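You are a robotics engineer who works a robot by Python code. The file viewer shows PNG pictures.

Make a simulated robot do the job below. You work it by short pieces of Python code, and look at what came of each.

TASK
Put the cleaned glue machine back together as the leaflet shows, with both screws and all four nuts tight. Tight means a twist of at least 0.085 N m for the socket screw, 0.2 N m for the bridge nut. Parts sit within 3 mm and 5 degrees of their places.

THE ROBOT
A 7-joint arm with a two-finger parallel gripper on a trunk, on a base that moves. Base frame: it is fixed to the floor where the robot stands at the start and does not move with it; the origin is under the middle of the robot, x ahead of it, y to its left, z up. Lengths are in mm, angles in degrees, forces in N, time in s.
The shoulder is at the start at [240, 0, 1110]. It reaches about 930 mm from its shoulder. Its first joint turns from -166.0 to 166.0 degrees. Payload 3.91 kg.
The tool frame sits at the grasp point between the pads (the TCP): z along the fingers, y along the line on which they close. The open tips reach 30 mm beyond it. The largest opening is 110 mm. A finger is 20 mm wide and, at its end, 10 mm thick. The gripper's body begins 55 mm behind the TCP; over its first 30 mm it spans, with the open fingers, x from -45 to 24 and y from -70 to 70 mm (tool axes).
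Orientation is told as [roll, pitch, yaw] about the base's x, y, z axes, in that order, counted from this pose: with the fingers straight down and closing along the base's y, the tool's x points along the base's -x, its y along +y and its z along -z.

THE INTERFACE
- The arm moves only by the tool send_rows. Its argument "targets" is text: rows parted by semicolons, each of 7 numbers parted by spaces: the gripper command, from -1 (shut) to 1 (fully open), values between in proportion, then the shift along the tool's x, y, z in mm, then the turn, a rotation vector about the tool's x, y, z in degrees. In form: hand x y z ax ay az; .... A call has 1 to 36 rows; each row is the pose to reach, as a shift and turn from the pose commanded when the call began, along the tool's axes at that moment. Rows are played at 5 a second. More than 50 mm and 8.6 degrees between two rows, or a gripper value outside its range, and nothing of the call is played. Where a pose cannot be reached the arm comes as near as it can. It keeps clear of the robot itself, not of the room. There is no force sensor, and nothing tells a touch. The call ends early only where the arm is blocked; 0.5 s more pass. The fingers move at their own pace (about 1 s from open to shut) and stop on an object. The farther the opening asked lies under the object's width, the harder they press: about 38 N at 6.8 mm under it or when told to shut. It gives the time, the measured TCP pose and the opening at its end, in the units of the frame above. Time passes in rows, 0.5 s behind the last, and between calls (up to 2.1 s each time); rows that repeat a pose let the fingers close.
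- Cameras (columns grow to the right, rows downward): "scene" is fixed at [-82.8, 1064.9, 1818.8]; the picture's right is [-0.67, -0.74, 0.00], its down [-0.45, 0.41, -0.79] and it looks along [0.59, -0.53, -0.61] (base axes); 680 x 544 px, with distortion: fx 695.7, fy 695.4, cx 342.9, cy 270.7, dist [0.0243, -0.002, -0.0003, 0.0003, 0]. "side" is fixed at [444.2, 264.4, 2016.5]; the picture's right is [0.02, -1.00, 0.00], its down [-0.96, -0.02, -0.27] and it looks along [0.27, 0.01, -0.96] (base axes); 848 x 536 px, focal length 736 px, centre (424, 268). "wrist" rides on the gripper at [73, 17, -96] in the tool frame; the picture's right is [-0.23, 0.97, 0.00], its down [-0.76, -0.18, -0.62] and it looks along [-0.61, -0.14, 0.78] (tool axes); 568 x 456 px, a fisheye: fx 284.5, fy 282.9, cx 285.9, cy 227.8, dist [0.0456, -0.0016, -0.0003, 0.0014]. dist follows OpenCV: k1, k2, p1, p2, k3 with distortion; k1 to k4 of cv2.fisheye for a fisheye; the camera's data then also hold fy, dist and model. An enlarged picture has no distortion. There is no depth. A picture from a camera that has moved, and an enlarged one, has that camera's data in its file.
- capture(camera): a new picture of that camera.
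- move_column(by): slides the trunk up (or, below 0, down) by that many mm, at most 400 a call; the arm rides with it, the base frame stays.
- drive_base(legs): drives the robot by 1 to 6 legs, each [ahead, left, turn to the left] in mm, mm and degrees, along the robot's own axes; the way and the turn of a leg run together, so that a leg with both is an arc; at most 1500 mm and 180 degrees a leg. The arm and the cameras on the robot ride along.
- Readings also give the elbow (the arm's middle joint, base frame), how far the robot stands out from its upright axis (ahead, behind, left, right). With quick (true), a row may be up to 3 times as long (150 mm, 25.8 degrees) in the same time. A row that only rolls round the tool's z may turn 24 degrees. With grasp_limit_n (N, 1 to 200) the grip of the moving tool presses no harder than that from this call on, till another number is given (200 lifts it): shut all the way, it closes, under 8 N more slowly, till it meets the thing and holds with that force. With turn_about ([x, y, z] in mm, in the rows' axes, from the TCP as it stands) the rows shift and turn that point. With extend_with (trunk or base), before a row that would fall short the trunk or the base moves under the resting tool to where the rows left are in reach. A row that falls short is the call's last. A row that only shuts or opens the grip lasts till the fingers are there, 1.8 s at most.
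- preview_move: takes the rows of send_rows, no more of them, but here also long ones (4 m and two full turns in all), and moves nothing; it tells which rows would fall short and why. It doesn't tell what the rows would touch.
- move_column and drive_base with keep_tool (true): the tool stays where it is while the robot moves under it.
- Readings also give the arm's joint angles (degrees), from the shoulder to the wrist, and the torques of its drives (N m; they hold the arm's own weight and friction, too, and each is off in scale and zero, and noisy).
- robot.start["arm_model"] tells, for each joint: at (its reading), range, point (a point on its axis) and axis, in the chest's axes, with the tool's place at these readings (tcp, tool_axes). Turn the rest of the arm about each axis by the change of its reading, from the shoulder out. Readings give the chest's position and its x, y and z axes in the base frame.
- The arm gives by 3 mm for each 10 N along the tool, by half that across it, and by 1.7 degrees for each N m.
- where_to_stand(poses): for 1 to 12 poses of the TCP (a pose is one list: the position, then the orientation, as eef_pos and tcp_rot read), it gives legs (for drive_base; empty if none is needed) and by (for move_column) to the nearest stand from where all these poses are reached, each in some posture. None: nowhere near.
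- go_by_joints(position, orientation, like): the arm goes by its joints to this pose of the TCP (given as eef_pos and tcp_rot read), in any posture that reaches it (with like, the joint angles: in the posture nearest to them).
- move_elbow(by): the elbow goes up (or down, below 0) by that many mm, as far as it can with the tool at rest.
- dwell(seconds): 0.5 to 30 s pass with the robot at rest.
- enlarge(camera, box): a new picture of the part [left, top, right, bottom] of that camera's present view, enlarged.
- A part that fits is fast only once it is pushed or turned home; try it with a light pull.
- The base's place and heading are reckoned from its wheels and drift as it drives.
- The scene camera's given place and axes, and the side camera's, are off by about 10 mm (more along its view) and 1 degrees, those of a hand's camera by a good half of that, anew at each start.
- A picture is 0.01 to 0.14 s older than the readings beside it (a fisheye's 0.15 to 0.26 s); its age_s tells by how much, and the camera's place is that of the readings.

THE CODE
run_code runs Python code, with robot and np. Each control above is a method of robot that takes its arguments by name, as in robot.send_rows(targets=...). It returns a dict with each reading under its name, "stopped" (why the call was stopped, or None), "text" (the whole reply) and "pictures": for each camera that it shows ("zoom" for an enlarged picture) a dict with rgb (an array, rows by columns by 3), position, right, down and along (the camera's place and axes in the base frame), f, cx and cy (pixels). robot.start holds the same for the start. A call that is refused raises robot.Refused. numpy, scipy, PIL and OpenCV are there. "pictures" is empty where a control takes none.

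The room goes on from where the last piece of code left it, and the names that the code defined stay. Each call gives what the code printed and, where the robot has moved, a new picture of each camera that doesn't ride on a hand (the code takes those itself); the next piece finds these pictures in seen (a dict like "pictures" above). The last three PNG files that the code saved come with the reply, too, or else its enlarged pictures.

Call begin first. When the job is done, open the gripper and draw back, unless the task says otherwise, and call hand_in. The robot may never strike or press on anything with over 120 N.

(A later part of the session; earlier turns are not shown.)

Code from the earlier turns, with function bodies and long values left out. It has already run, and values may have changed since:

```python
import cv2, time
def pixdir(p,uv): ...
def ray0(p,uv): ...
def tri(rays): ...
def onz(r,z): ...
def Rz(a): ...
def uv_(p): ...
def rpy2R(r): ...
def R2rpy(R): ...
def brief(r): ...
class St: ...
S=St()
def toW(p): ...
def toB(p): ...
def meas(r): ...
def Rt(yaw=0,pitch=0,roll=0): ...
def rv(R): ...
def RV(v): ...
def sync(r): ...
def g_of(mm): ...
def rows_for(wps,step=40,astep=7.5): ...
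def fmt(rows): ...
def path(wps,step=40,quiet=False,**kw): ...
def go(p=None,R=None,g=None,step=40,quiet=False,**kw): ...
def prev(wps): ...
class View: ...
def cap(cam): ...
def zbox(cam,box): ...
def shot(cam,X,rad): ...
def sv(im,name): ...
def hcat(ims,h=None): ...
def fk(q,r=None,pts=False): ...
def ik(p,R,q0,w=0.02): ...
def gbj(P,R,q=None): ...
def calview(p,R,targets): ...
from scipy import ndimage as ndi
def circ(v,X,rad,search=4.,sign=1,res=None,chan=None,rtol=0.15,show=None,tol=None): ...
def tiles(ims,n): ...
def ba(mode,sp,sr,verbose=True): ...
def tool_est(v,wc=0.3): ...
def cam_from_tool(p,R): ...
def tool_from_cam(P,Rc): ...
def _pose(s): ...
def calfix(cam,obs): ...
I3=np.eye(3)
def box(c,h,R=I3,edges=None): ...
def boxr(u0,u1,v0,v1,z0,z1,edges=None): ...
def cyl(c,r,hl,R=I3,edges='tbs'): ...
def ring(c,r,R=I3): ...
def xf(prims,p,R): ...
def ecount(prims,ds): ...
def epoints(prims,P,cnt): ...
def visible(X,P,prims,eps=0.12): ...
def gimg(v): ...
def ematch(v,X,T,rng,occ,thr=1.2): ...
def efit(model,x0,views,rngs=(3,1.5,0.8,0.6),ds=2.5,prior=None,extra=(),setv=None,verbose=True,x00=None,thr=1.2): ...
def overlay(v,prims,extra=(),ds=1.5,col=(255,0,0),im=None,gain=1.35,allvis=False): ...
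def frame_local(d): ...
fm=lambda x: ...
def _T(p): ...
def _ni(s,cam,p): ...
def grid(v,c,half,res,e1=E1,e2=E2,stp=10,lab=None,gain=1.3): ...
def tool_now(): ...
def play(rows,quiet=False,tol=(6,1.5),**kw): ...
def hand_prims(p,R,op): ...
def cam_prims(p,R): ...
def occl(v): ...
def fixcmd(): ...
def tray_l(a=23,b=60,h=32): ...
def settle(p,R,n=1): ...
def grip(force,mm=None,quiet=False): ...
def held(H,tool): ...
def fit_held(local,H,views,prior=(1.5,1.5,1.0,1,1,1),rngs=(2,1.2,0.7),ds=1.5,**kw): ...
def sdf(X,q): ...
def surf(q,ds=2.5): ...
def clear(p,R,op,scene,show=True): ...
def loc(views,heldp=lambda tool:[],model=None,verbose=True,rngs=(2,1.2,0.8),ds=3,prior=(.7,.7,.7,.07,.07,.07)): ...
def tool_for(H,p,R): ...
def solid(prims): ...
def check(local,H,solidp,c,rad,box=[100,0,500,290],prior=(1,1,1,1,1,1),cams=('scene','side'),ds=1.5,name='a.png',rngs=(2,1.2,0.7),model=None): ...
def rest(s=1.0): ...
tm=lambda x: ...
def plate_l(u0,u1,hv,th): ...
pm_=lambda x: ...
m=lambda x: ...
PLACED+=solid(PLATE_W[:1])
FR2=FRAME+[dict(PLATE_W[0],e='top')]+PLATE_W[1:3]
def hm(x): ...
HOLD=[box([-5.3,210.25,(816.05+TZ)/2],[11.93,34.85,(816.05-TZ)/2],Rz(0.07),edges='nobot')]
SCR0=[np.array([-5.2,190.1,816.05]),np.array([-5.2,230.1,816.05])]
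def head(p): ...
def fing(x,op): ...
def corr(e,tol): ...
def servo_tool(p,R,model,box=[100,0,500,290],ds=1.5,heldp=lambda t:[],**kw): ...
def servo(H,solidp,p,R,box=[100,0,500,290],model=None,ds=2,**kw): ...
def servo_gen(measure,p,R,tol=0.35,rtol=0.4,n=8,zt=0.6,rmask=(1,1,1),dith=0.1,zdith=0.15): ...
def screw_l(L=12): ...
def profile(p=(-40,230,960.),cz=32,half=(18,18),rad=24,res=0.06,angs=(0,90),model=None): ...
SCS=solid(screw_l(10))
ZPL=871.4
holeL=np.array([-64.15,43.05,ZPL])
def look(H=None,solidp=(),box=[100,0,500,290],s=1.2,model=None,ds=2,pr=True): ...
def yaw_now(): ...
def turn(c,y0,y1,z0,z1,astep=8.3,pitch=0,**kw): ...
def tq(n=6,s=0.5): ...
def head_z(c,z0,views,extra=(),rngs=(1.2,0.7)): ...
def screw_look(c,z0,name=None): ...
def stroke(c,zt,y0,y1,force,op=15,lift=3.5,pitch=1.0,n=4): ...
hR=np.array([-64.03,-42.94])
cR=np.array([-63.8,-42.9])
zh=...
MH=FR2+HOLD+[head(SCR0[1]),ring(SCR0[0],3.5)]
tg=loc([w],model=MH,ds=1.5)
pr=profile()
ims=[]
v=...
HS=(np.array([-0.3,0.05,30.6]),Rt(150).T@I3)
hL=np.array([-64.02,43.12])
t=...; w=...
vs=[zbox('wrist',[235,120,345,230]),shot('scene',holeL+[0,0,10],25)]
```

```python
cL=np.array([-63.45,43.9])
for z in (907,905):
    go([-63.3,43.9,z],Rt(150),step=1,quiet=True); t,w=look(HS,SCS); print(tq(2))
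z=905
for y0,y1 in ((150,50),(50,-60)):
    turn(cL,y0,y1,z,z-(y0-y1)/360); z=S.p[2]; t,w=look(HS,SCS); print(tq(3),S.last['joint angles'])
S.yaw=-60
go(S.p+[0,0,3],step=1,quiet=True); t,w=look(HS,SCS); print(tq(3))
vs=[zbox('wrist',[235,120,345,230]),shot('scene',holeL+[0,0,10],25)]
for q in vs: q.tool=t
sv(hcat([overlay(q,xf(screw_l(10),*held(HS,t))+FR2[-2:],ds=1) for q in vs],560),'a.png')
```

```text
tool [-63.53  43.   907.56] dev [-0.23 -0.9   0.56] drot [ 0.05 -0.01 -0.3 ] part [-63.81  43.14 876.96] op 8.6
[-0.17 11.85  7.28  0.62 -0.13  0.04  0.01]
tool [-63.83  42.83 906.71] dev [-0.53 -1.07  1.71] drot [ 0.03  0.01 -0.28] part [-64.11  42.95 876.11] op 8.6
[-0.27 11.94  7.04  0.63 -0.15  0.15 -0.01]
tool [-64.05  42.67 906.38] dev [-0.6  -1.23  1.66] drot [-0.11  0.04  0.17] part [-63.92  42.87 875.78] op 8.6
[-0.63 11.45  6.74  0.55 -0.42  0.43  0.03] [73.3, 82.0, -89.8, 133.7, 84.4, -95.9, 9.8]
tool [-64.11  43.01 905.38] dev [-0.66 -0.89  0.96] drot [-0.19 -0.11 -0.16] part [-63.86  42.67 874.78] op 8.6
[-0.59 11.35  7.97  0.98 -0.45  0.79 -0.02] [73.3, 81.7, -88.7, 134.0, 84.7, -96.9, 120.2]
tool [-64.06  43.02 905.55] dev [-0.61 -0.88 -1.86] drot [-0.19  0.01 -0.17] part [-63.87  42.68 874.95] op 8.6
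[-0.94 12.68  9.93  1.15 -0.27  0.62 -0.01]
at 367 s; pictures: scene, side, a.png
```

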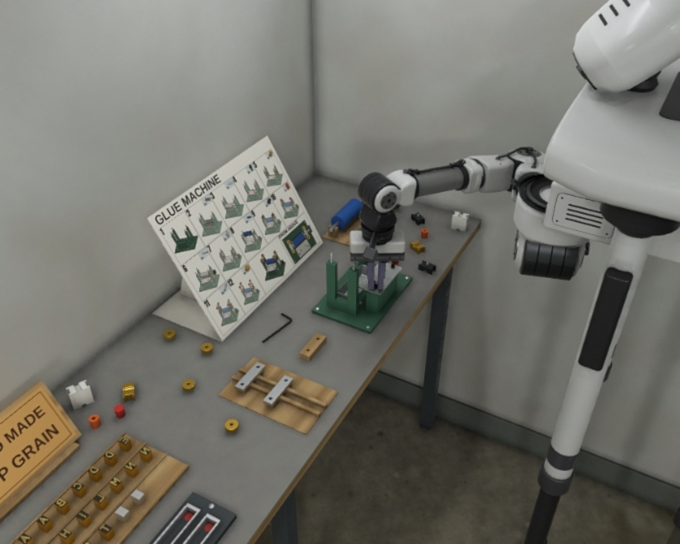

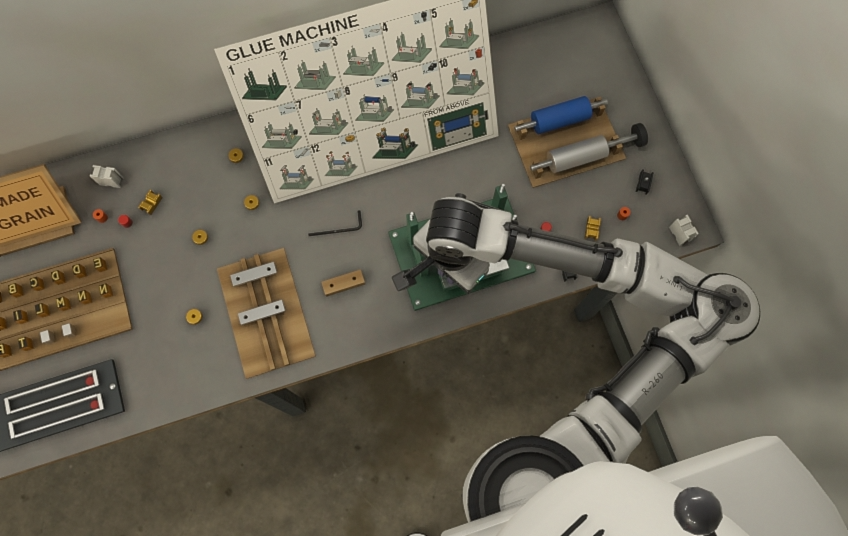

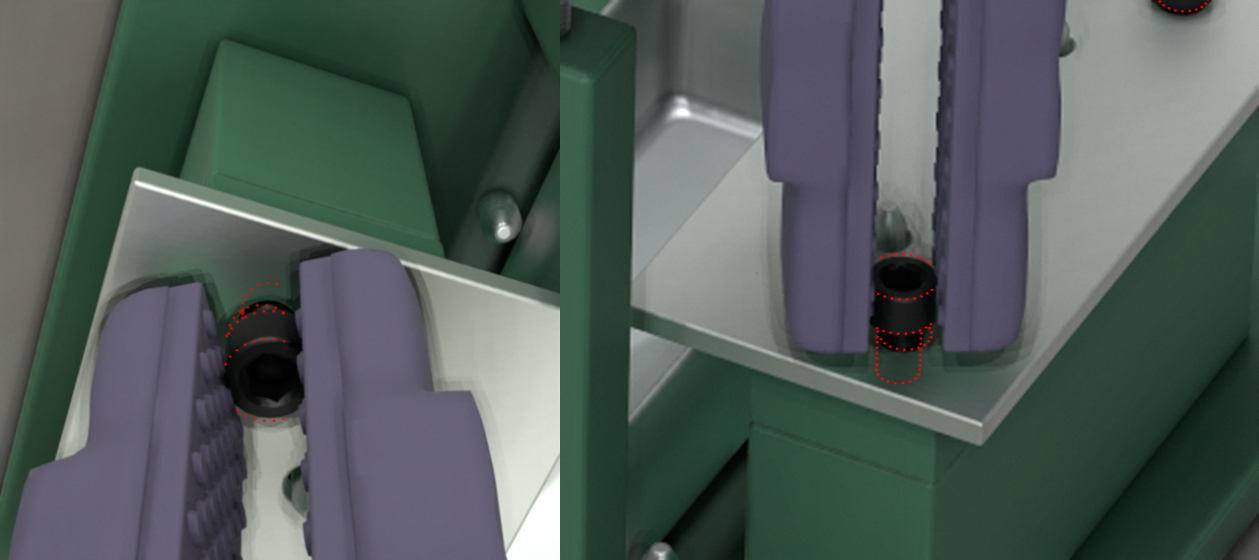

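```python
go(S.p+[0,0,-2.5],quiet=True); path([(None,None,g_of(15)),(None,)],quiet=True)
zh=screw_look(hL,874.7); cL=np.array([-63.65,43.6])
for i in range(5):
    stroke(cL,zh+31.8-0.7,150,-60,15,n=2); path([(None,None,g_of(15)),(None,)],quiet=True); zh=screw_look(hL,zh-0.58,'a.png')
    if zh<872.3: break
```

```text
head underside [ -0.05  -0.06 874.88] tool [-63.43  43.64 905.73] dev [ 0.02 -0.26  0.81]
stroke z 905.98 op 9.1 9.1 tq [-0.12 12.59  8.18  1.05 -0.12 -0.09 -0.02]
head underside [ -0.    -0.06 874.32] tool [-64.03  42.82 906.07] dev [-0.38 -0.78  0.68]
stroke z 905.42 op 8.3 8.2 tq [ 0.24 12.24  7.15  1.56 -0.02 -0.1  -0.  ]
head underside [ -0.05  -0.07 873.71] tool [-64.44  43.15 905.18] dev [-0.79 -0.45  0.34]
stroke z 904.81 op 9.1 8.8 tq [ 0.58 11.53  6.82  2.05  0.03 -0.21 -0.05]
head underside [ -0.06  -0.09 873.16] tool [-64.67  43.31 903.95] dev [-1.02 -0.29 -0.28]
stroke z 904.26 op 8.4 8.5 tq [ 0.2  11.53  6.17  1.57 -0.07 -0.21  0.04]
head underside [ -0.02  -0.07 872.57] tool [-64.37  43.25 903.85] dev [-0.72 -0.35  0.17]
stroke z 903.67 op 9.2 8.4 tq [-0.81 10.71  5.67  2.87  0.62  0.17  0.01]
head underside [ -0.07  -0.05 871.99] tool [-64.79  43.74 902.84] dev [-1.14  0.14 -0.25]
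at 439 s; pictures: scene, side, a.png
```

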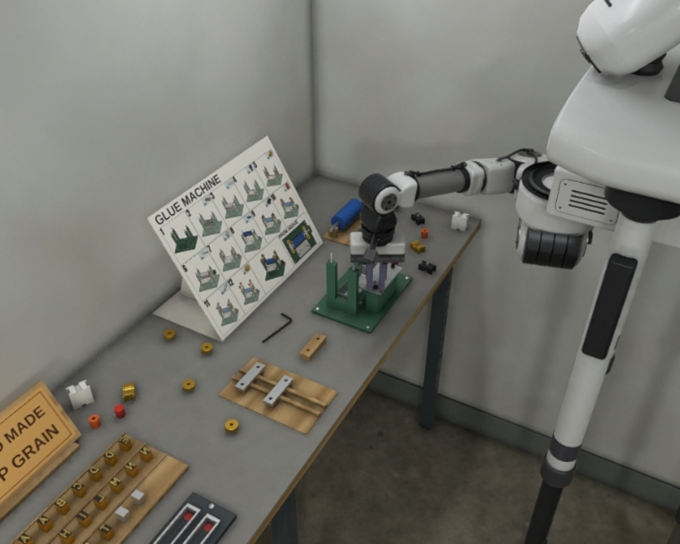

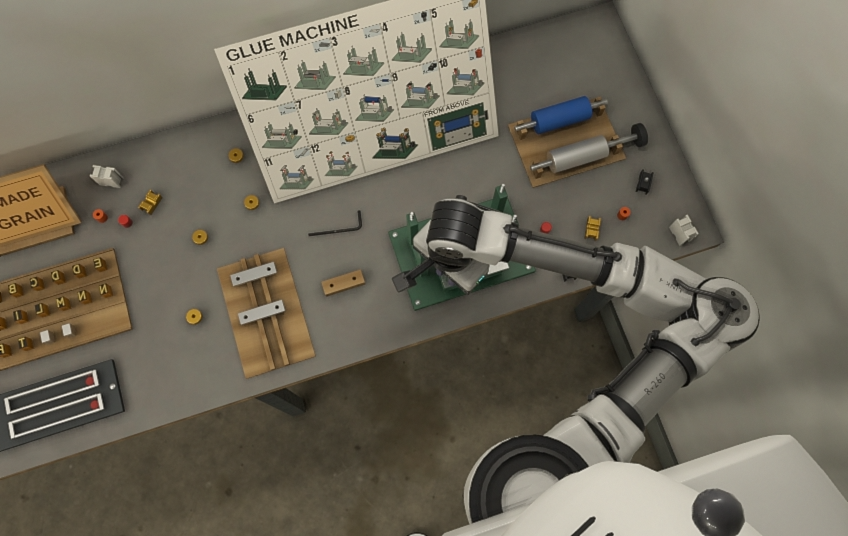

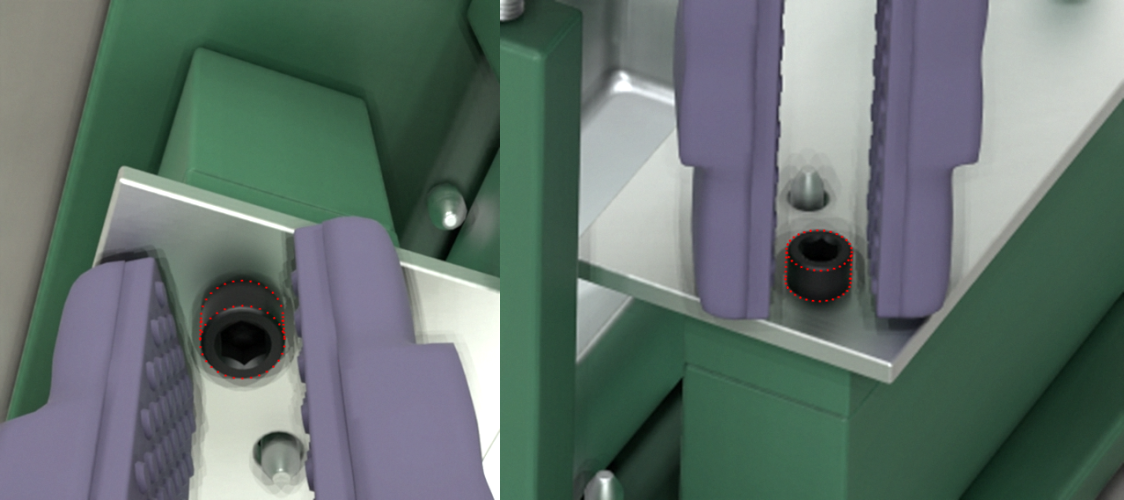

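```python
def hexang(v,c,z):
    t=np.radians(np.arange(0,360,3.)); g=v.rgb.astype(np.float32).mean(2); acc=0
    for r in (2.4,2.55,2.7,2.85):
        uv=v.proj(np.c_[c[0]+r*np.cos(t),c[1]+r*np.sin(t),0*t+z]); acc=acc+ndi.map_coordinates(g,[uv[:,1],uv[:,0]],order=1)
    F=(acc*np.exp(-6j*t)).mean(); return (np.degrees(-np.angle(-F))/6)%60,abs(F)
def hexlook(c,z,ims=None):
    t,w=look(pr=False,s=0.8); v=zbox('wrist',[255,140,325,210]); v.tool=t
    if ims is not None: ims.append(np.clip(v.ortho([c[0],c[1],z+6],7,0.06)*3.0,0,255).astype(np.uint8))
    return hexang(v,c,z+6)
cL=np.array([-63.3,43.4]); ims=[]; print('zero',tq(10)[6],hexlook(hL,zh,ims))
for i in range(4):
    T=stroke(cL,903.0,-20,-95,15,lift=0,n=10); path([(None,None,g_of(15)),(None,)],quiet=True); zh=screw_look(hL,max(871.4,zh-0.2)); print(hexlook(hL,zh,ims))
    if abs(T[6])>0.06: break
sv(hcat(ims),'a.png')
```

```text
zero 0.007000000000000001 (np.float64(50.15789011999641), np.float64(10.384457101679292))
stroke z 903.0 op 8.8 8.7 tq [-1.34 10.9   7.34  2.57  0.15  0.94  0.01]
head underside [  0.04  -0.08 871.72] tool [-63.45  43.24 902.59] dev [-0.15 -0.16 -0.2 ]
(np.float64(37.497584903695696), np.float64(6.8779019297800215))
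stroke z 903.0 op 8.5 8.4 tq [ 0.18 11.76  6.98  2.08 -0.02 -0.17 -0.02]
head underside [  0.02  -0.08 871.52] tool [-64.14  42.45 902.71] dev [-0.84 -0.95 -0.08]
(np.float64(21.948922480569408), np.float64(7.659909826494021))
stroke z 903.0 op 8.8 8.5 tq [-0.4  11.41  7.07  1.23 -0.51  0.49  0.01]
head underside [  0.01  -0.06 871.38] tool [-63.35  43.17 902.2 ] dev [-0.05 -0.23 -0.59]
(np.float64(29.021943392353567), np.float64(6.7347145068486975))
stroke z 903.0 op 8.8 8.9 tq [ 0.2  11.66  7.06  1.8  -0.04 -0.1   0.  ]
head underside [  0.02  -0.08 871.34] tool [-64.25  42.85 902.82] dev [-0.95 -0.55  0.02]
(np.float64(52.16778545866125), np.float64(9.543004844014646))
at 496 s; pictures: scene, side, a.png
```

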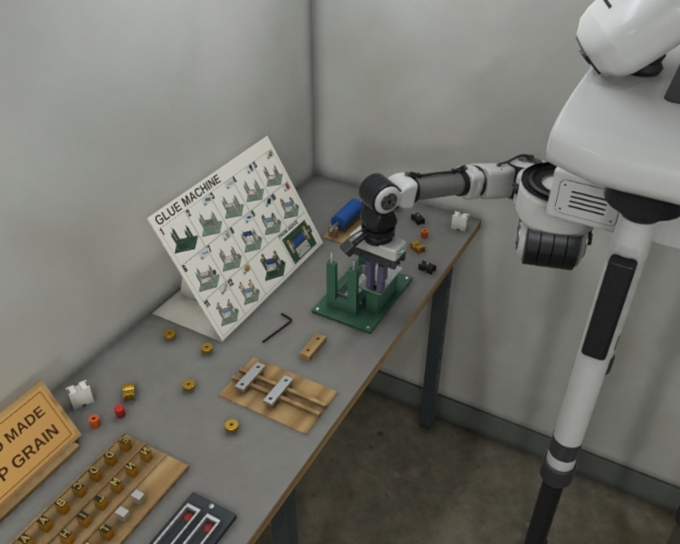

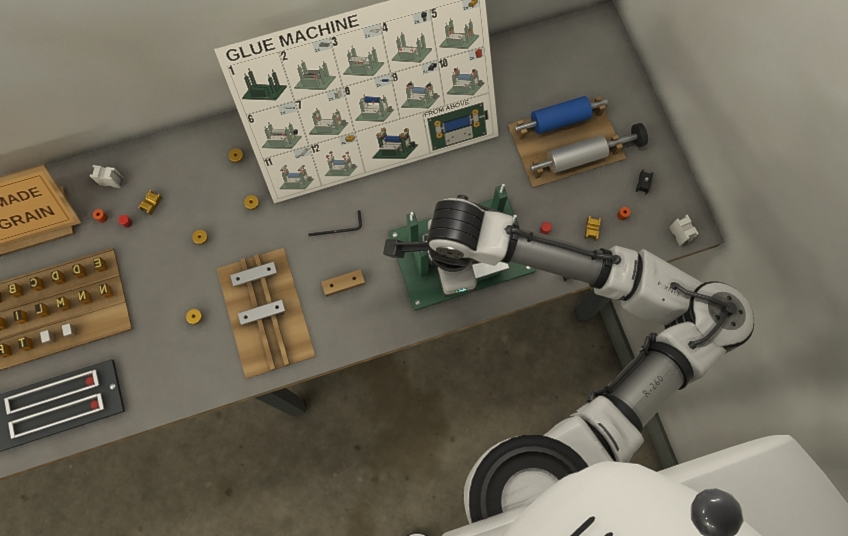

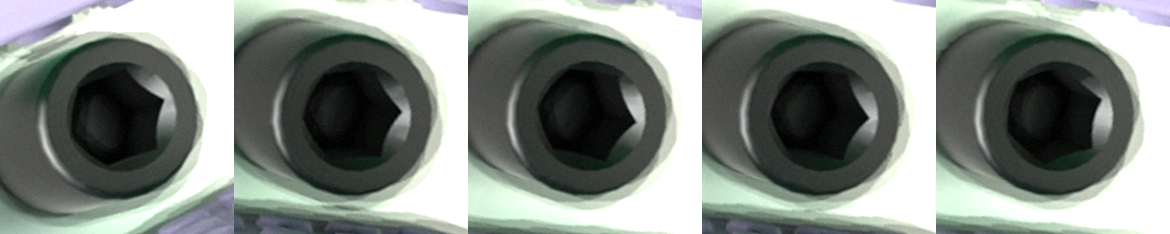

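```python
def stroke(c,zt,y0,y1,force,op=15,lift=3.5,pitch=1.0,n=2,astep=8.3):
    if S.g<g_of(op)-1e-6: path([(None,None,g_of(op)),(None,)],quiet=True)
    up=np.array([c[0],c[1],zt+lift])
    wp=[(up,None,None,2)] if lift else []
    y=yaw_now(); y=y+360*np.round((S.yaw-y)/360); k=max(1,int(np.ceil(abs(y0-y)/90)))
    wp+=[(None,Rt(y+(y0-y)*i/k)) for i in range(1,k+1)]+[([c[0],c[1],zt],None,None,2),(None,),(None,)]
    path(wp,quiet=True); S.yaw=y0
    grip(force,quiet=True); op_=S.last['opening']
    r=turn(c,y0,y1,zt,zt-pitch*(y0-y1)/360,astep=astep); S.yaw=y1; t7=[r['joint torques'][6]]
    for i in range(n): t7.append(rest(0.5)['joint torques'][6])
    print('stroke z',round(zt,2),'F',force,'op',op_,S.last['opening'],'t7',t7,'tq',S.last['joint torques'][:6])
    return t7
ims=[]; a0=hexlook(hL,zh,ims)[0]
for F in (25,25,38,38):
    stroke(cL,902.9,-45,-85,F,lift=0,pitch=0); path([(None,None,g_of(15)),(None,)],quiet=True); a=hexlook(hL,871.35,ims)[0]; print('   turned',(a0-a+10)%60-10); a0=a
sv(hcat(ims),'a.png')
```

```text
stroke z 902.9 F 25 op 8.7 8.8 t7 [0.06, -0.02, -0.05] tq [0.29, 12.16, 7.12, 1.69, -0.02, -0.14]
   turned 1.4221960944782168
stroke z 902.9 F 25 op 9.2 8.7 t7 [0.08, 0.04, 0.01] tq [0.84, 12.19, 7.55, 1.23, -0.59, -0.42]
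   turned -0.041068895071028066
stroke z 902.9 F 38 op 8.8 8.0 t7 [0.09, 0.02, 0.0] tq [0.3, 11.92, 6.83, 2.11, 0.04, -0.11]
   turned 11.777889568978523
stroke z 902.9 F 38 op 8.7 8.7 t7 [0.06, 0.04, -0.01] tq [0.19, 11.85, 7.02, 1.91, -0.03, -0.02]
   turned 16.69601813429246
at 523 s; pictures: scene, side, a.png
```

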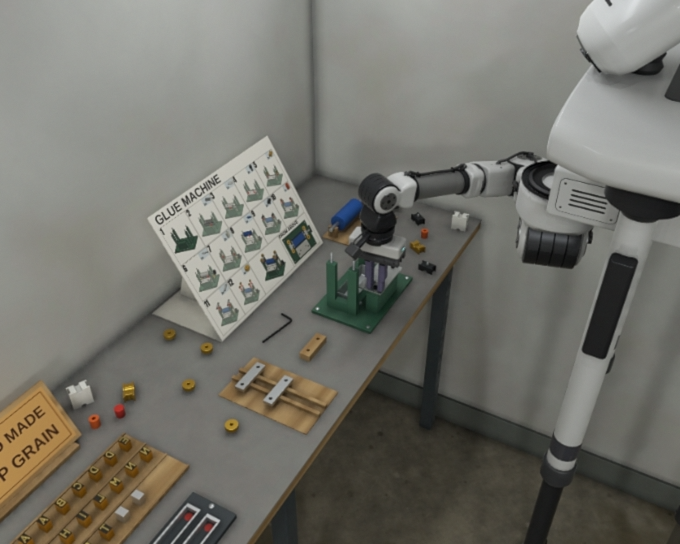

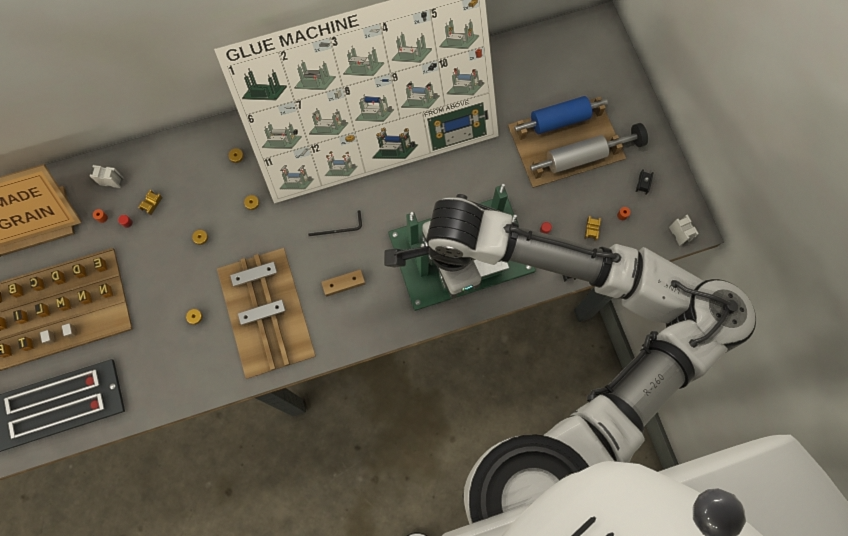

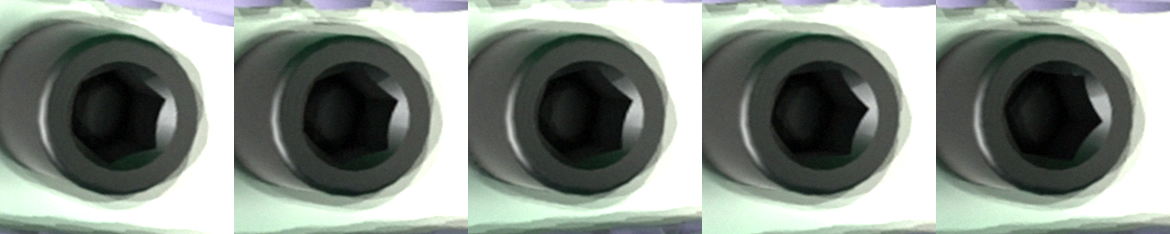

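```python
def jac(q):
    P,R,pts=fk(q,pts=True); J=np.zeros((6,7))
    for i in range(7):
        q2=np.array(q,float); q2[i]+=0.01; P2,R2=fk(q2); J[:3,i]=(P2-P)/np.radians(0.01)/1000; J[3:,i]=rv(R2@R.T)/0.01
    return J
def force(T,T0):
    J=jac(S.last['joint angles']); sg=np.array([.15,.25,.25,.2,.05,.05,.03]); A=J.T/sg[:,None]
    A=np.vstack([A,np.diag([0,0,0,3,3,0.])]); b=np.r_[(np.array(T)-T0)/sg,np.zeros(6)]
    return np.linalg.lstsq(A,b,rcond=None)[0]     # wrench that the tool puts on the world
go([*cL,902.6],Rt(-60),quiet=True); S.yaw=-60; t,w=look(); T0=tq(6); z0=t[0][2]
grip(25,quiet=True)
for i in range(7):
    go(S.p+[0,0,1.5],step=1,quiet=True,tol=(14,2)); t,w=look(pr=False,s=0.6); print(round(S.p[2]-902.6,1),'slip',round(t[0][2]-z0,2),force(tq(2),T0))
    if t[0][2]-z0>1.3: break
go([*cL,t[0][2]],step=1.5,quiet=True,tol=(14,2)); path([(None,None,g_of(15)),(None,)],quiet=True)
sv(shot('scene',[*hL,878],22),'a.png')
```

```text
tool [-63.19  43.32 902.45] dev [ 0.11 -0.08 -0.15] drot [-0.1  -0.06 -0.34] op 14.7
1.5 slip 0.03 [ 2.08  1.35  5.66  0.06 -0.19 -0.03]
3.0 slip 0.08 [ 0.83 -0.01  9.43  0.06 -0.17 -0.07]
4.5 slip 0.49 [ 1.88  0.18 14.95  0.02 -0.08 -0.08]
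6.0 slip 2.18 [ 2.42  0.1  11.73  0.06 -0.02 -0.03]
at 540 s; pictures: scene, side, a.png
```

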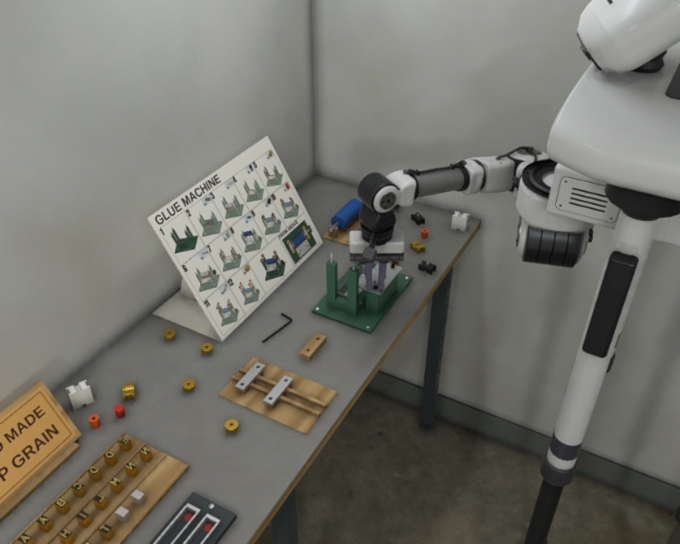

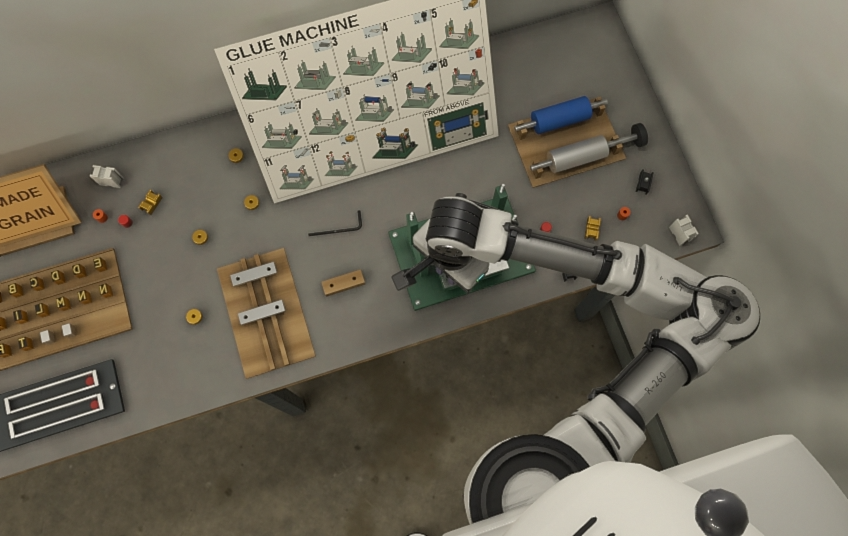

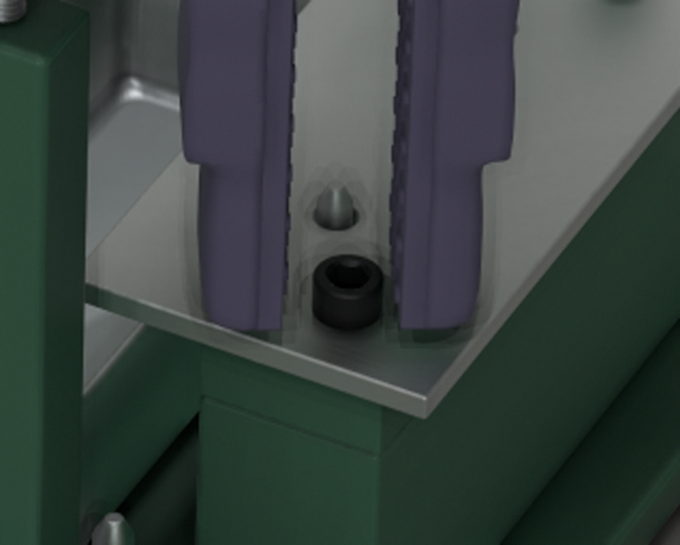

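```python
go([*cL,902.9],Rt(-85),quiet=True); S.yaw=-85
ims=[]; a0=hexlook(hL,871.35,ims)[0]
for k in range(6):
    stroke(cL,902.6,-40,-85,200,lift=0,pitch=0,n=1); path([(None,None,g_of(15)),(None,)],quiet=True); a=hexlook(hL,871.35,ims)[0]; print('   turned',(a0-a+10)%60-10); a0=a
sv(hcat(ims),'a.png')
```

```text
stroke z 902.6 F 200 op 8.2 8.8 t7 [0.05, 0.08] tq [-0.79, 12.03, 8.44, 1.8, -0.32, 0.56]
   turned 10.248098545277855
stroke z 902.6 F 200 op 8.7 8.8 t7 [0.08, 0.08] tq [-0.16, 11.42, 8.29, 1.63, -0.42, 0.56]
   turned 1.8929670045433102
stroke z 902.6 F 200 op 8.6 9.0 t7 [0.13, -0.08] tq [-0.47, 11.42, 6.6, 2.83, 0.51, 0.02]
   turned 2.6100825536477004
stroke z 902.6 F 200 op 8.6 8.7 t7 [0.05, -0.05] tq [0.05, 11.87, 7.18, 2.31, -0.03, 0.14]
   turned 0.9507825546704165
stroke z 902.6 F 200 op 8.6 8.9 t7 [0.05, 0.03] tq [0.31, 12.09, 8.34, 1.78, -0.18, -0.05]
   turned 2.304362367114585
stroke z 902.6 F 200 op 8.7 8.8 t7 [0.11, 0.09] tq [-0.39, 11.49, 7.7, 1.42, -0.39, 0.6]
   turned -0.17618389874168017
at 579 s; pictures: scene, side, a.png
```

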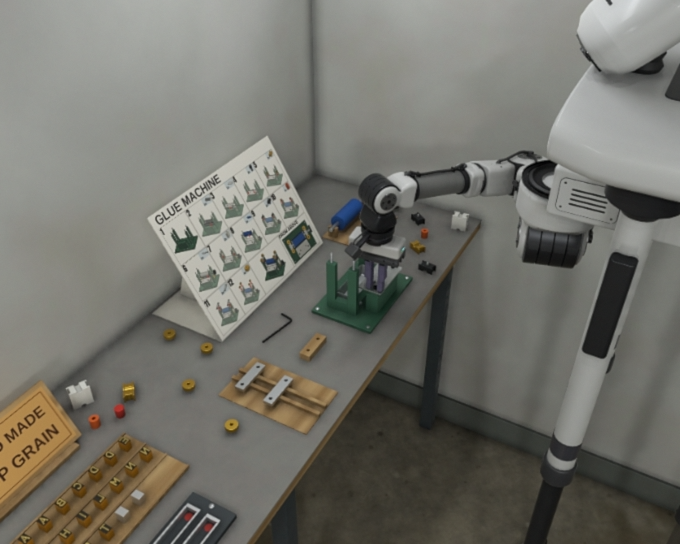

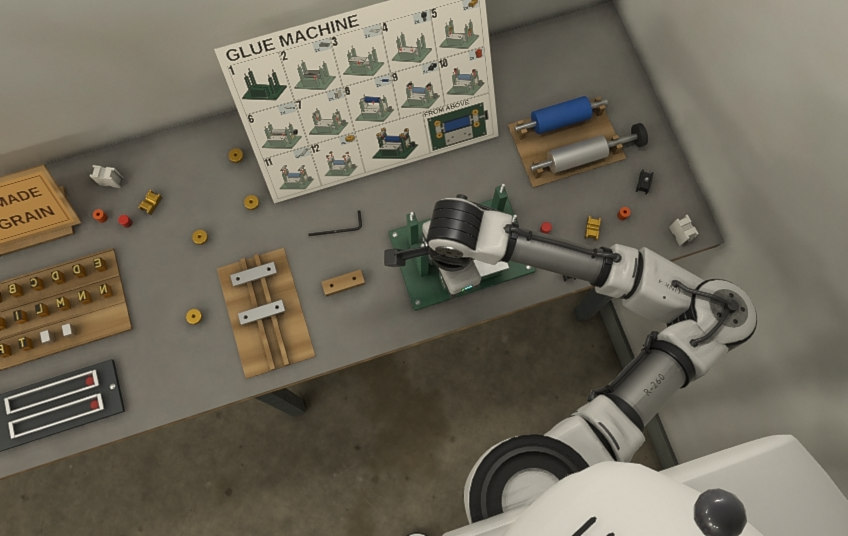

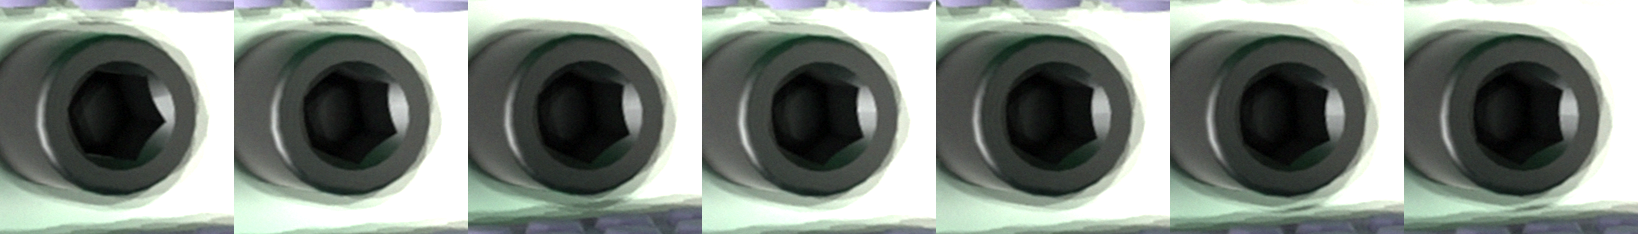

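```python
b=[]
for k in range(8):
    go([*cL,903.2],Rt(-40),quiet=True); r=turn(cL,-40,-85,903.2,903.2); b.append((r['joint torques'][6],rest(0.5)['joint torques'][6]))
print('baseline',np.mean(b,0),np.std(b,0))
go([*cL,902.4],Rt(-60),quiet=True); S.yaw=-60; t,w=look(); T0=tq(6); z0=t[0][2]
grip(200,quiet=True)
for dz in (3,1.5,1,1,1,1,1,1):
    go(S.p+[0,0,dz],step=1,quiet=True,tol=(14,2)); F0=force(S.last['joint torques'],T0); t,w=look(pr=False,s=0.6); print(round(S.p[2]-902.4,1),'slip',round(t[0][2]-z0,2),F0[2].round(1),force(tq(2),T0))
    if t[0][2]-z0>1.3: break
go([*cL,t[0][2]],step=1.5,quiet=True,tol=(14,2)); path([(None,None,g_of(15)),(None,)],quiet=True)
sv(shot('scene',[*hL,878],22),'a.png')
```

```text
baseline [-0.02 -0.04] [0.04 0.03]
tool [-63.97  43.51 902.33] dev [-0.67  0.11 -0.07] drot [-0.03 -0.13 -0.26] op 14.6
3.0 slip 0.17 10.6 [3.65 1.6  7.77 0.1  0.02 0.  ]
4.5 slip 0.22 12.8 [ 3.96  2.59 10.92 -0.12  0.19 -0.01]
5.5 slip 0.41 14.8 [ 2.51  0.03 16.3  -0.03  0.05  0.02]
6.5 slip 0.72 21.7 [ 3.47 -0.   18.33  0.04  0.13 -0.03]
7.5 slip 0.87 24.5 [ 3.66  0.17 21.38 -0.05  0.17 -0.03]
8.5 slip 1.16 21.5 [ 3.35 -0.34 22.12  0.07  0.11 -0.  ]
9.5 slip 3.01 23.8 [-0.46 -1.52 22.3  -0.15  0.24 -0.04]
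at 628 s; pictures: scene, side, a.png
```

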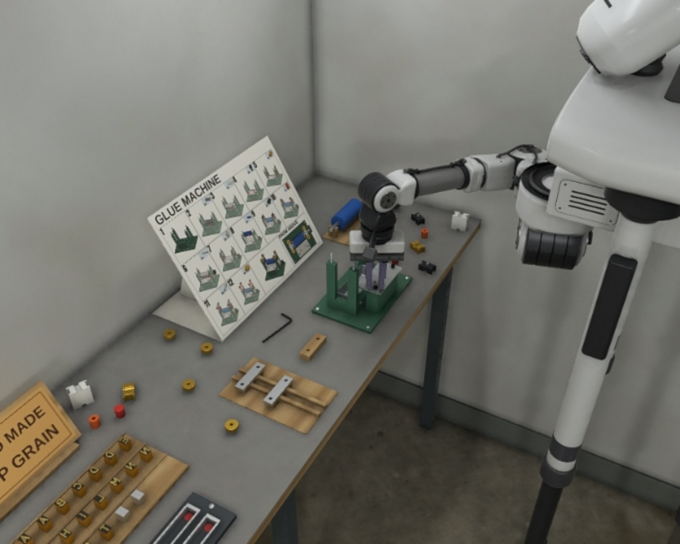

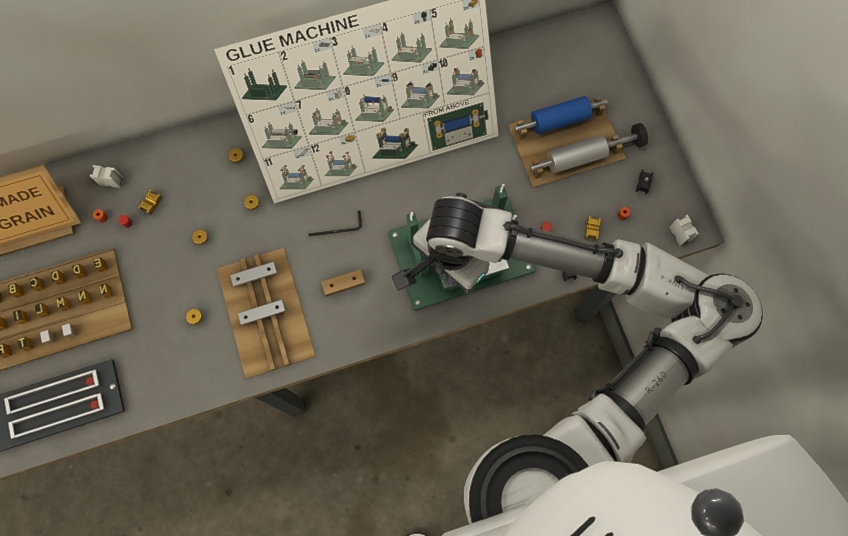

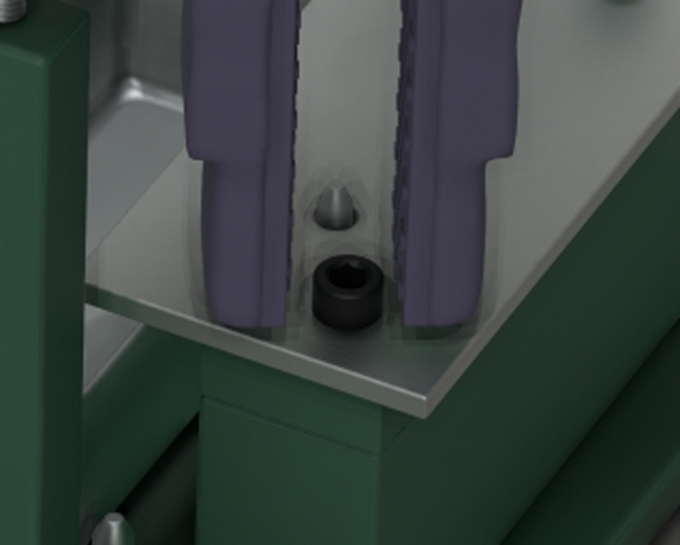

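```python
go([*cL,902.9],Rt(-90),quiet=True); S.yaw=-90
a0=hexlook(hL,871.35)[0]
for k in range(3):
    stroke(cL,902.4,-25,-90,200,lift=0,pitch=0,n=1); path([(None,None,g_of(15)),(None,)],quiet=True); a=hexlook(hL,871.35)[0]; print('   turned',(a0-a+10)%60-10); a0=a
PLACED+=solid([head([*hL,871.35])])
path([(S.p+[0,0,20],None,None,5),([*cR,923],Rt(-100)),([*cR,905],None,None,4)]); S.yaw=-100
zh=screw_look(hR,872.9)
for i in range(3):
    if zh<871.9: break
    stroke(cR,zh+31.9-0.3,95,-100,20,n=1); path([(None,None,g_of(15)),(None,)],quiet=True); zh=screw_look(hR,zh-0.54,'a.png')
```

```text
stroke z 902.4 F 200 op 8.7 8.8 t7 [0.06, -0.04] tq [0.17, 11.97, 7.2, 2.37, -0.18, -0.08]
   turned 1.7392787148640636
stroke z 902.4 F 200 op 8.9 8.7 t7 [0.16, 0.04] tq [-0.21, 11.85, 6.81, 2.15, 0.06, -0.13]
   turned 1.7041670152590207
stroke z 902.4 F 200 op 8.5 8.5 t7 [0.09, 0.0] tq [-0.01, 11.7, 7.07, 1.67, -0.1, -0.2]
   turned 2.5463994472625444
t654 cmd [-63.8 -42.9 905. ] dev [-0.18  0.91  0.9 ] drot [-0.13 -0.18 -0.01] open 15.0 q [ 86  76 -91 130  79 -98 144] elb [-346. -262. 1066.]
head underside [  0.01  -0.1  873.15] tool [-64.68 -43.1  906.44] dev [-0.88 -0.2   1.44]
stroke z 904.75 F 20 op 8.9 8.5 t7 [0.03, -0.03] tq [-0.02, 12.46, 7.15, 2.5, -0.03, -0.15]
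head underside [  0.06  -0.12 872.61] tool [-64.15 -43.09 904.44] dev [-0.35 -0.19  0.24]
stroke z 904.21 F 20 op 8.5 7.6 t7 [-0.02, -0.02] tq [0.42, 11.52, 6.48, 1.2, -0.03, -0.17]
head underside [  0.03  -0.1  872.1 ] tool [-64.17 -43.18 903.78] dev [-0.37 -0.28  0.11]
stroke z 903.7 F 20 op 8.9 9.1 t7 [0.03, -0.04] tq [-0.07, 12.47, 7.14, 1.81, 0.0, -0.12]
head underside [  0.03  -0.12 871.91] tool [-64.24 -43.39 903.62] dev [-0.44 -0.49  0.46]
at 693 s; pictures: scene, side, a.png
```

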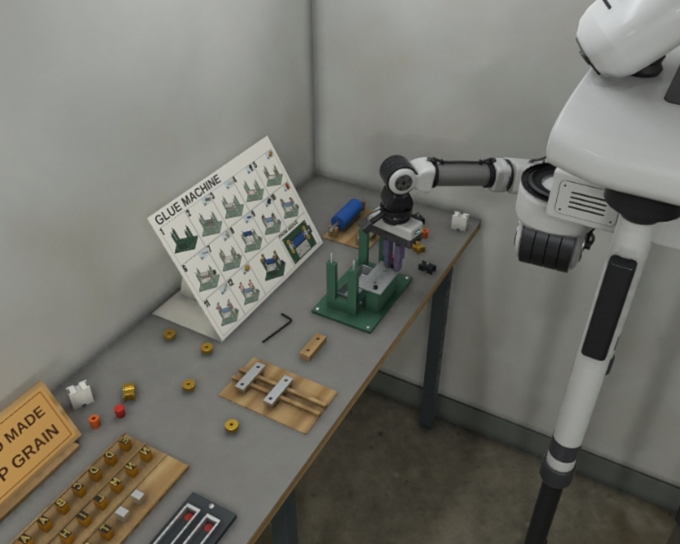

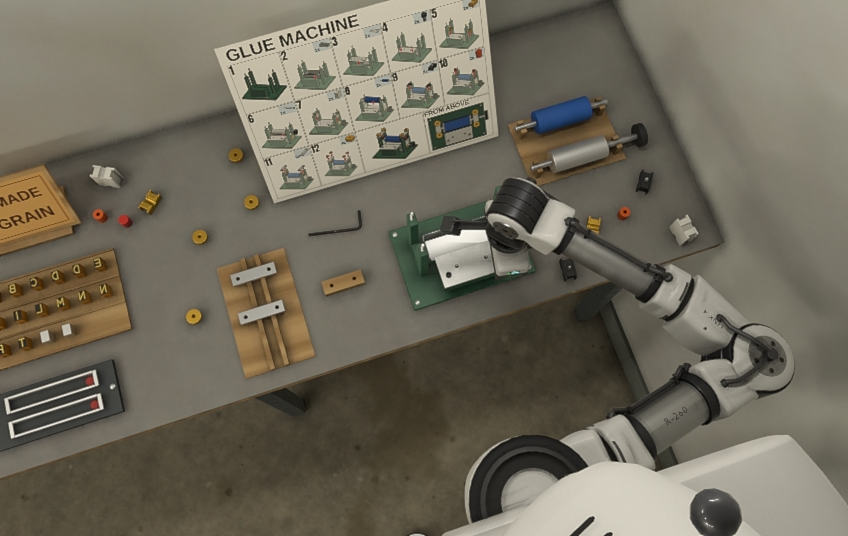

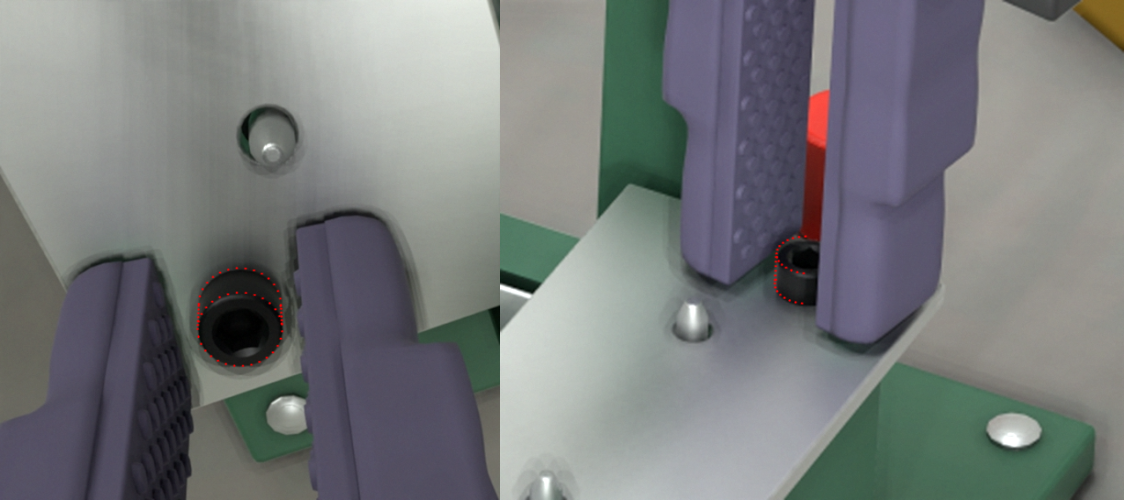

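```python
path([(S.p+[0,0,6],None,None,3),(None,Rt(-20)),(None,Rt(35)),([*cR,902.6],None,None,3)],quiet=True); S.yaw=35
cR=np.array([-63.6,-42.7])
ims=[]; a0=hexlook(hR,871.6,ims)[0]; small=0
for k in range(16):
    stroke(cR,902.4,80,35,200,lift=0,pitch=0,n=0); path([(None,None,g_of(15)),(None,)],quiet=True); a=hexlook(hR,871.4,ims)[0]; d=(a0-a+8)%60-8; print('   turned',d); a0=a
    small=small+1 if d<3.5 else 0
    if small>=4: break
sv(tiles([cv2.resize(i,(150,150)) for i in ims],9),'a.png'); screw_look(hR,871.4,'b.png')
```

```text
stroke z 902.4 F 200 op 8.7 8.2 t7 [0.07] tq [0.33, 12.19, 7.46, 1.56, -0.12, -0.28]
   turned 17.551106610375662
stroke z 902.4 F 200 op 8.6 8.7 t7 [0.09] tq [0.19, 12.37, 8.0, 1.21, -0.13, -0.26]
   turned 33.585055443579265
stroke z 902.4 F 200 op 8.6 8.6 t7 [-0.07] tq [1.01, 14.17, 10.02, 0.67, -0.43, -0.23]
   turned 1.8946359880577077
stroke z 902.4 F 200 op 8.6 8.6 t7 [0.11] tq [0.79, 11.92, 7.55, 1.46, -0.09, -0.15]
   turned 2.187555328778508
stroke z 902.4 F 200 op 8.9 8.9 t7 [0.04] tq [0.06, 13.59, 8.45, 1.21, -0.16, -0.2]
   turned 1.0307049551053922
stroke z 902.4 F 200 op 9.0 8.7 t7 [0.06] tq [0.4, 12.53, 8.73, 1.5, -0.09, -0.21]
   turned 2.6748514474808545
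head underside [  0.06  -0.1  871.7 ] tool [-63.42 -43.29 902.61] dev [ 0.18 -0.59  0.21]
at 734 s; pictures: scene, side, a.png, b.png
```

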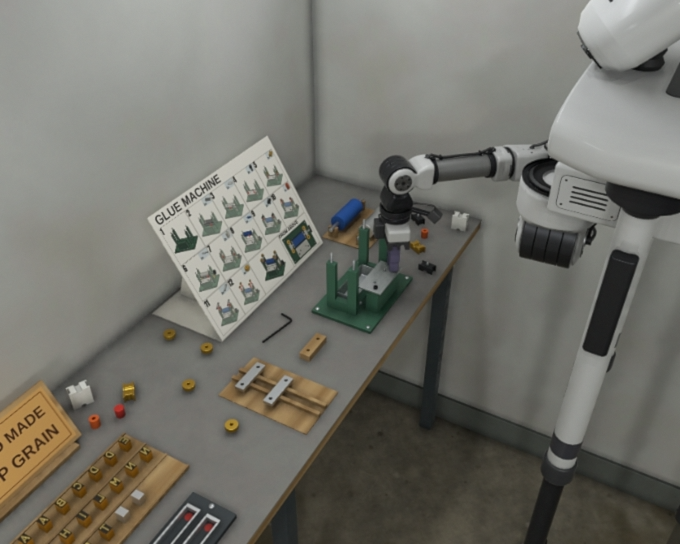

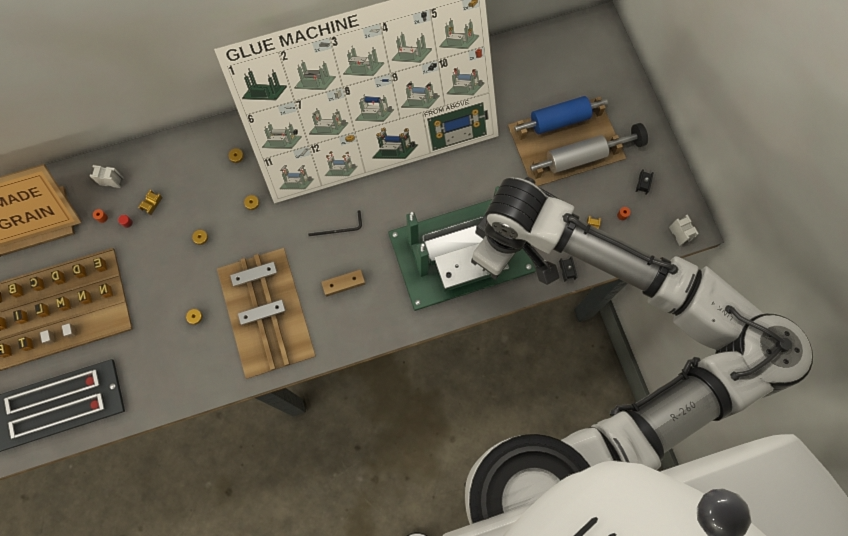

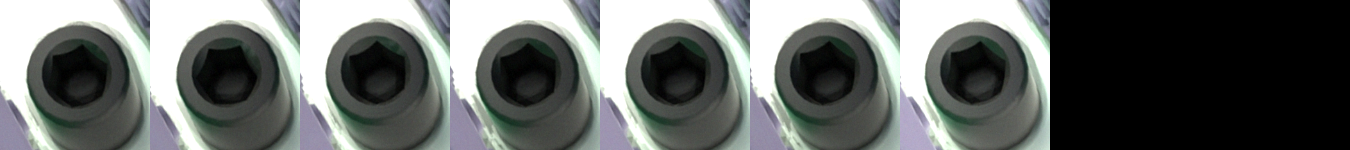

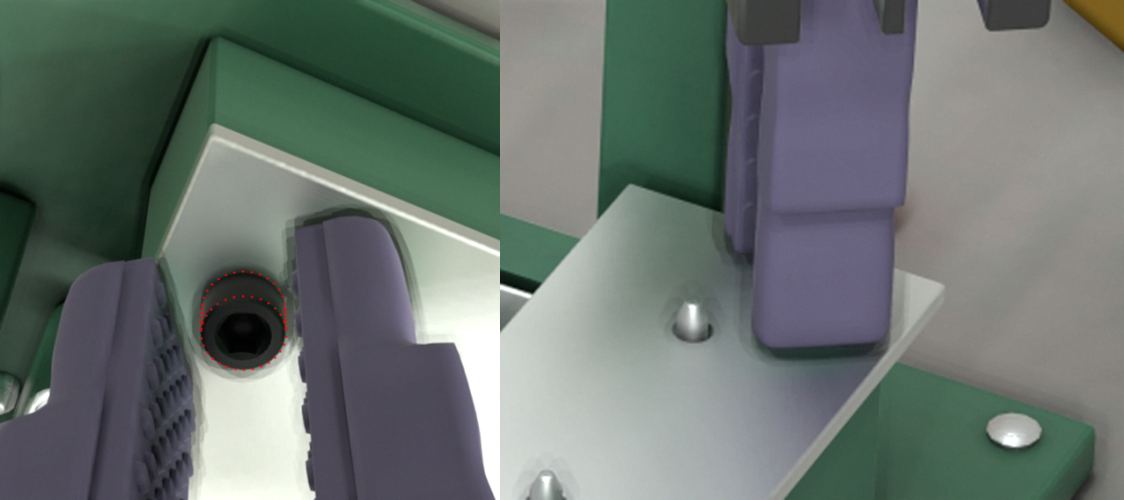

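```python
for k in range(5):
    stroke(cR,902.3,95,35,200,lift=0,pitch=0,n=0); path([(None,None,g_of(15)),(None,)],quiet=True); a=hexlook(hR,871.4)[0]; d=(a0-a+8)%60-8; print('   turned',d); a0=a
path([(S.p+[0,0,20],None,None,5),([-64,-43,960],None,g_of(60)),([-75,0,975],Rt(0,-25))]); rest(1.2)
t,w=look(); vs=[shot('wrist',[*hL,875],14),shot('wrist',[*hR,875],14),shot('scene',[*hL,875],14),shot('scene',[*hR,875],14),shot('side',[*hL,875],14),shot('side',[*hR,875],14)]
for q in vs: q.tool=t
PL0=PLACED; PLACED=PLACED[:-1]
for c,q in ((hL,vs[0::2]),(hR,vs[1::2])):
    print(efit(lambda x:[head([c[0]+x[0],c[1]+x[1],x[2]])],[0,0,871.5],q,rngs=(1,.6),ds=0.6,verbose=False,extra=PLACED))
sv(hcat([np.clip(q.rgb*1.5,0,255).astype(np.uint8) for q in vs[:4]],400),'a.png')
```

```text
stroke z 902.3 F 200 op 8.4 8.4 t7 [0.11] tq [0.16, 11.98, 7.92, 1.41, -0.03, -0.3]
   turned 2.8570324090584194
stroke z 902.3 F 200 op 8.6 8.5 t7 [0.11] tq [0.5, 12.05, 7.72, 1.07, -0.27, -0.2]
   turned 2.738448410172957
stroke z 902.3 F 200 op 8.4 8.3 t7 [0.15] tq [0.46, 11.93, 7.6, 1.54, -0.02, -0.3]
   turned 3.459017425081811
stroke z 902.3 F 200 op 8.5 8.5 t7 [0.12] tq [-0.07, 12.46, 7.22, 1.61, 0.02, -0.38]
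   turned 1.5490017121662163
stroke z 902.3 F 200 op 8.3 8.3 t7 [0.13] tq [-0.04, 12.14, 7.48, 1.35, -0.05, -0.13]
   turned 2.5198396844834576
STOPPED t: 766.9
eef_pos: [768.5, 169.9, 973.1]
tcp_rot: [-0.9, -22.4, 23.1]
opening: 59.9
joint angles: [91.9, 80.4, -83.6, 146.8, 72.5, -87.5, 48.8]
joint torques: [-0.48, 11.54, 6.56, 0.33, -0.23, 0.04, -0.01]
elbow: [561.0, -187.3, 1090.4]
out of reach, approached as far as the arm can: row 11 (row 11: joint 4 at its end (1 is at the shoulder); short by 6.0 mm and 5.0 degrees)
joints allow a turn about the tool's z of: [130.0, -220.0]
trunk travel left (down, up): [-668.0, 15.0]
robot x, y, heading: [193.7, 66.8, 18.7]
stands out: [598.0, 340.0, 340.0, 429.0]
chest position: [326.4, 112.8, 1146.4]
chest axes: [[0.946, 0.3241, 0.0], [-0.3241, 0.946, 0.0], [0.0, 0.0, 1.0]]
Traceback (most recent call last):
  File "code68", line 4, in <module>
    path([(S.p+[0,0,20],None,None,5),([-64,-43,960],None,g_of(60)),([-75,0,975],Rt(0,-25))]); rest(1.2)
    ~~~~^^^^^^^^^^^^^^^^^^^^^^^^^^^^^^^^^^^^^^^^^^^^^^^^^^^^^^^^^^^^^^^^^^^^^^^^^^^^^^^^^^^^
  File "code10", line 42, in path
    def path(wps,step=40,quiet=False,**kw): return play(rows_for(wps,step),quiet,**kw)
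                                                   ~~~~^^^^^^^^^^^^^^^^^^^^^^^^^^^^^^^
  File "code29", line 10, in play
    print('STOPPED',r['text']); sync(r); S.g=ch[-1][0]; raise RuntimeError('stopped')
                                                        ^^^^^^^^^^^^^^^^^^^^^^^^^^^^^
RuntimeError: stopped
at 767 s; pictures: scene, side, 1046_zoom.png, 1052_zoom.png, 1053_zoom.png
```

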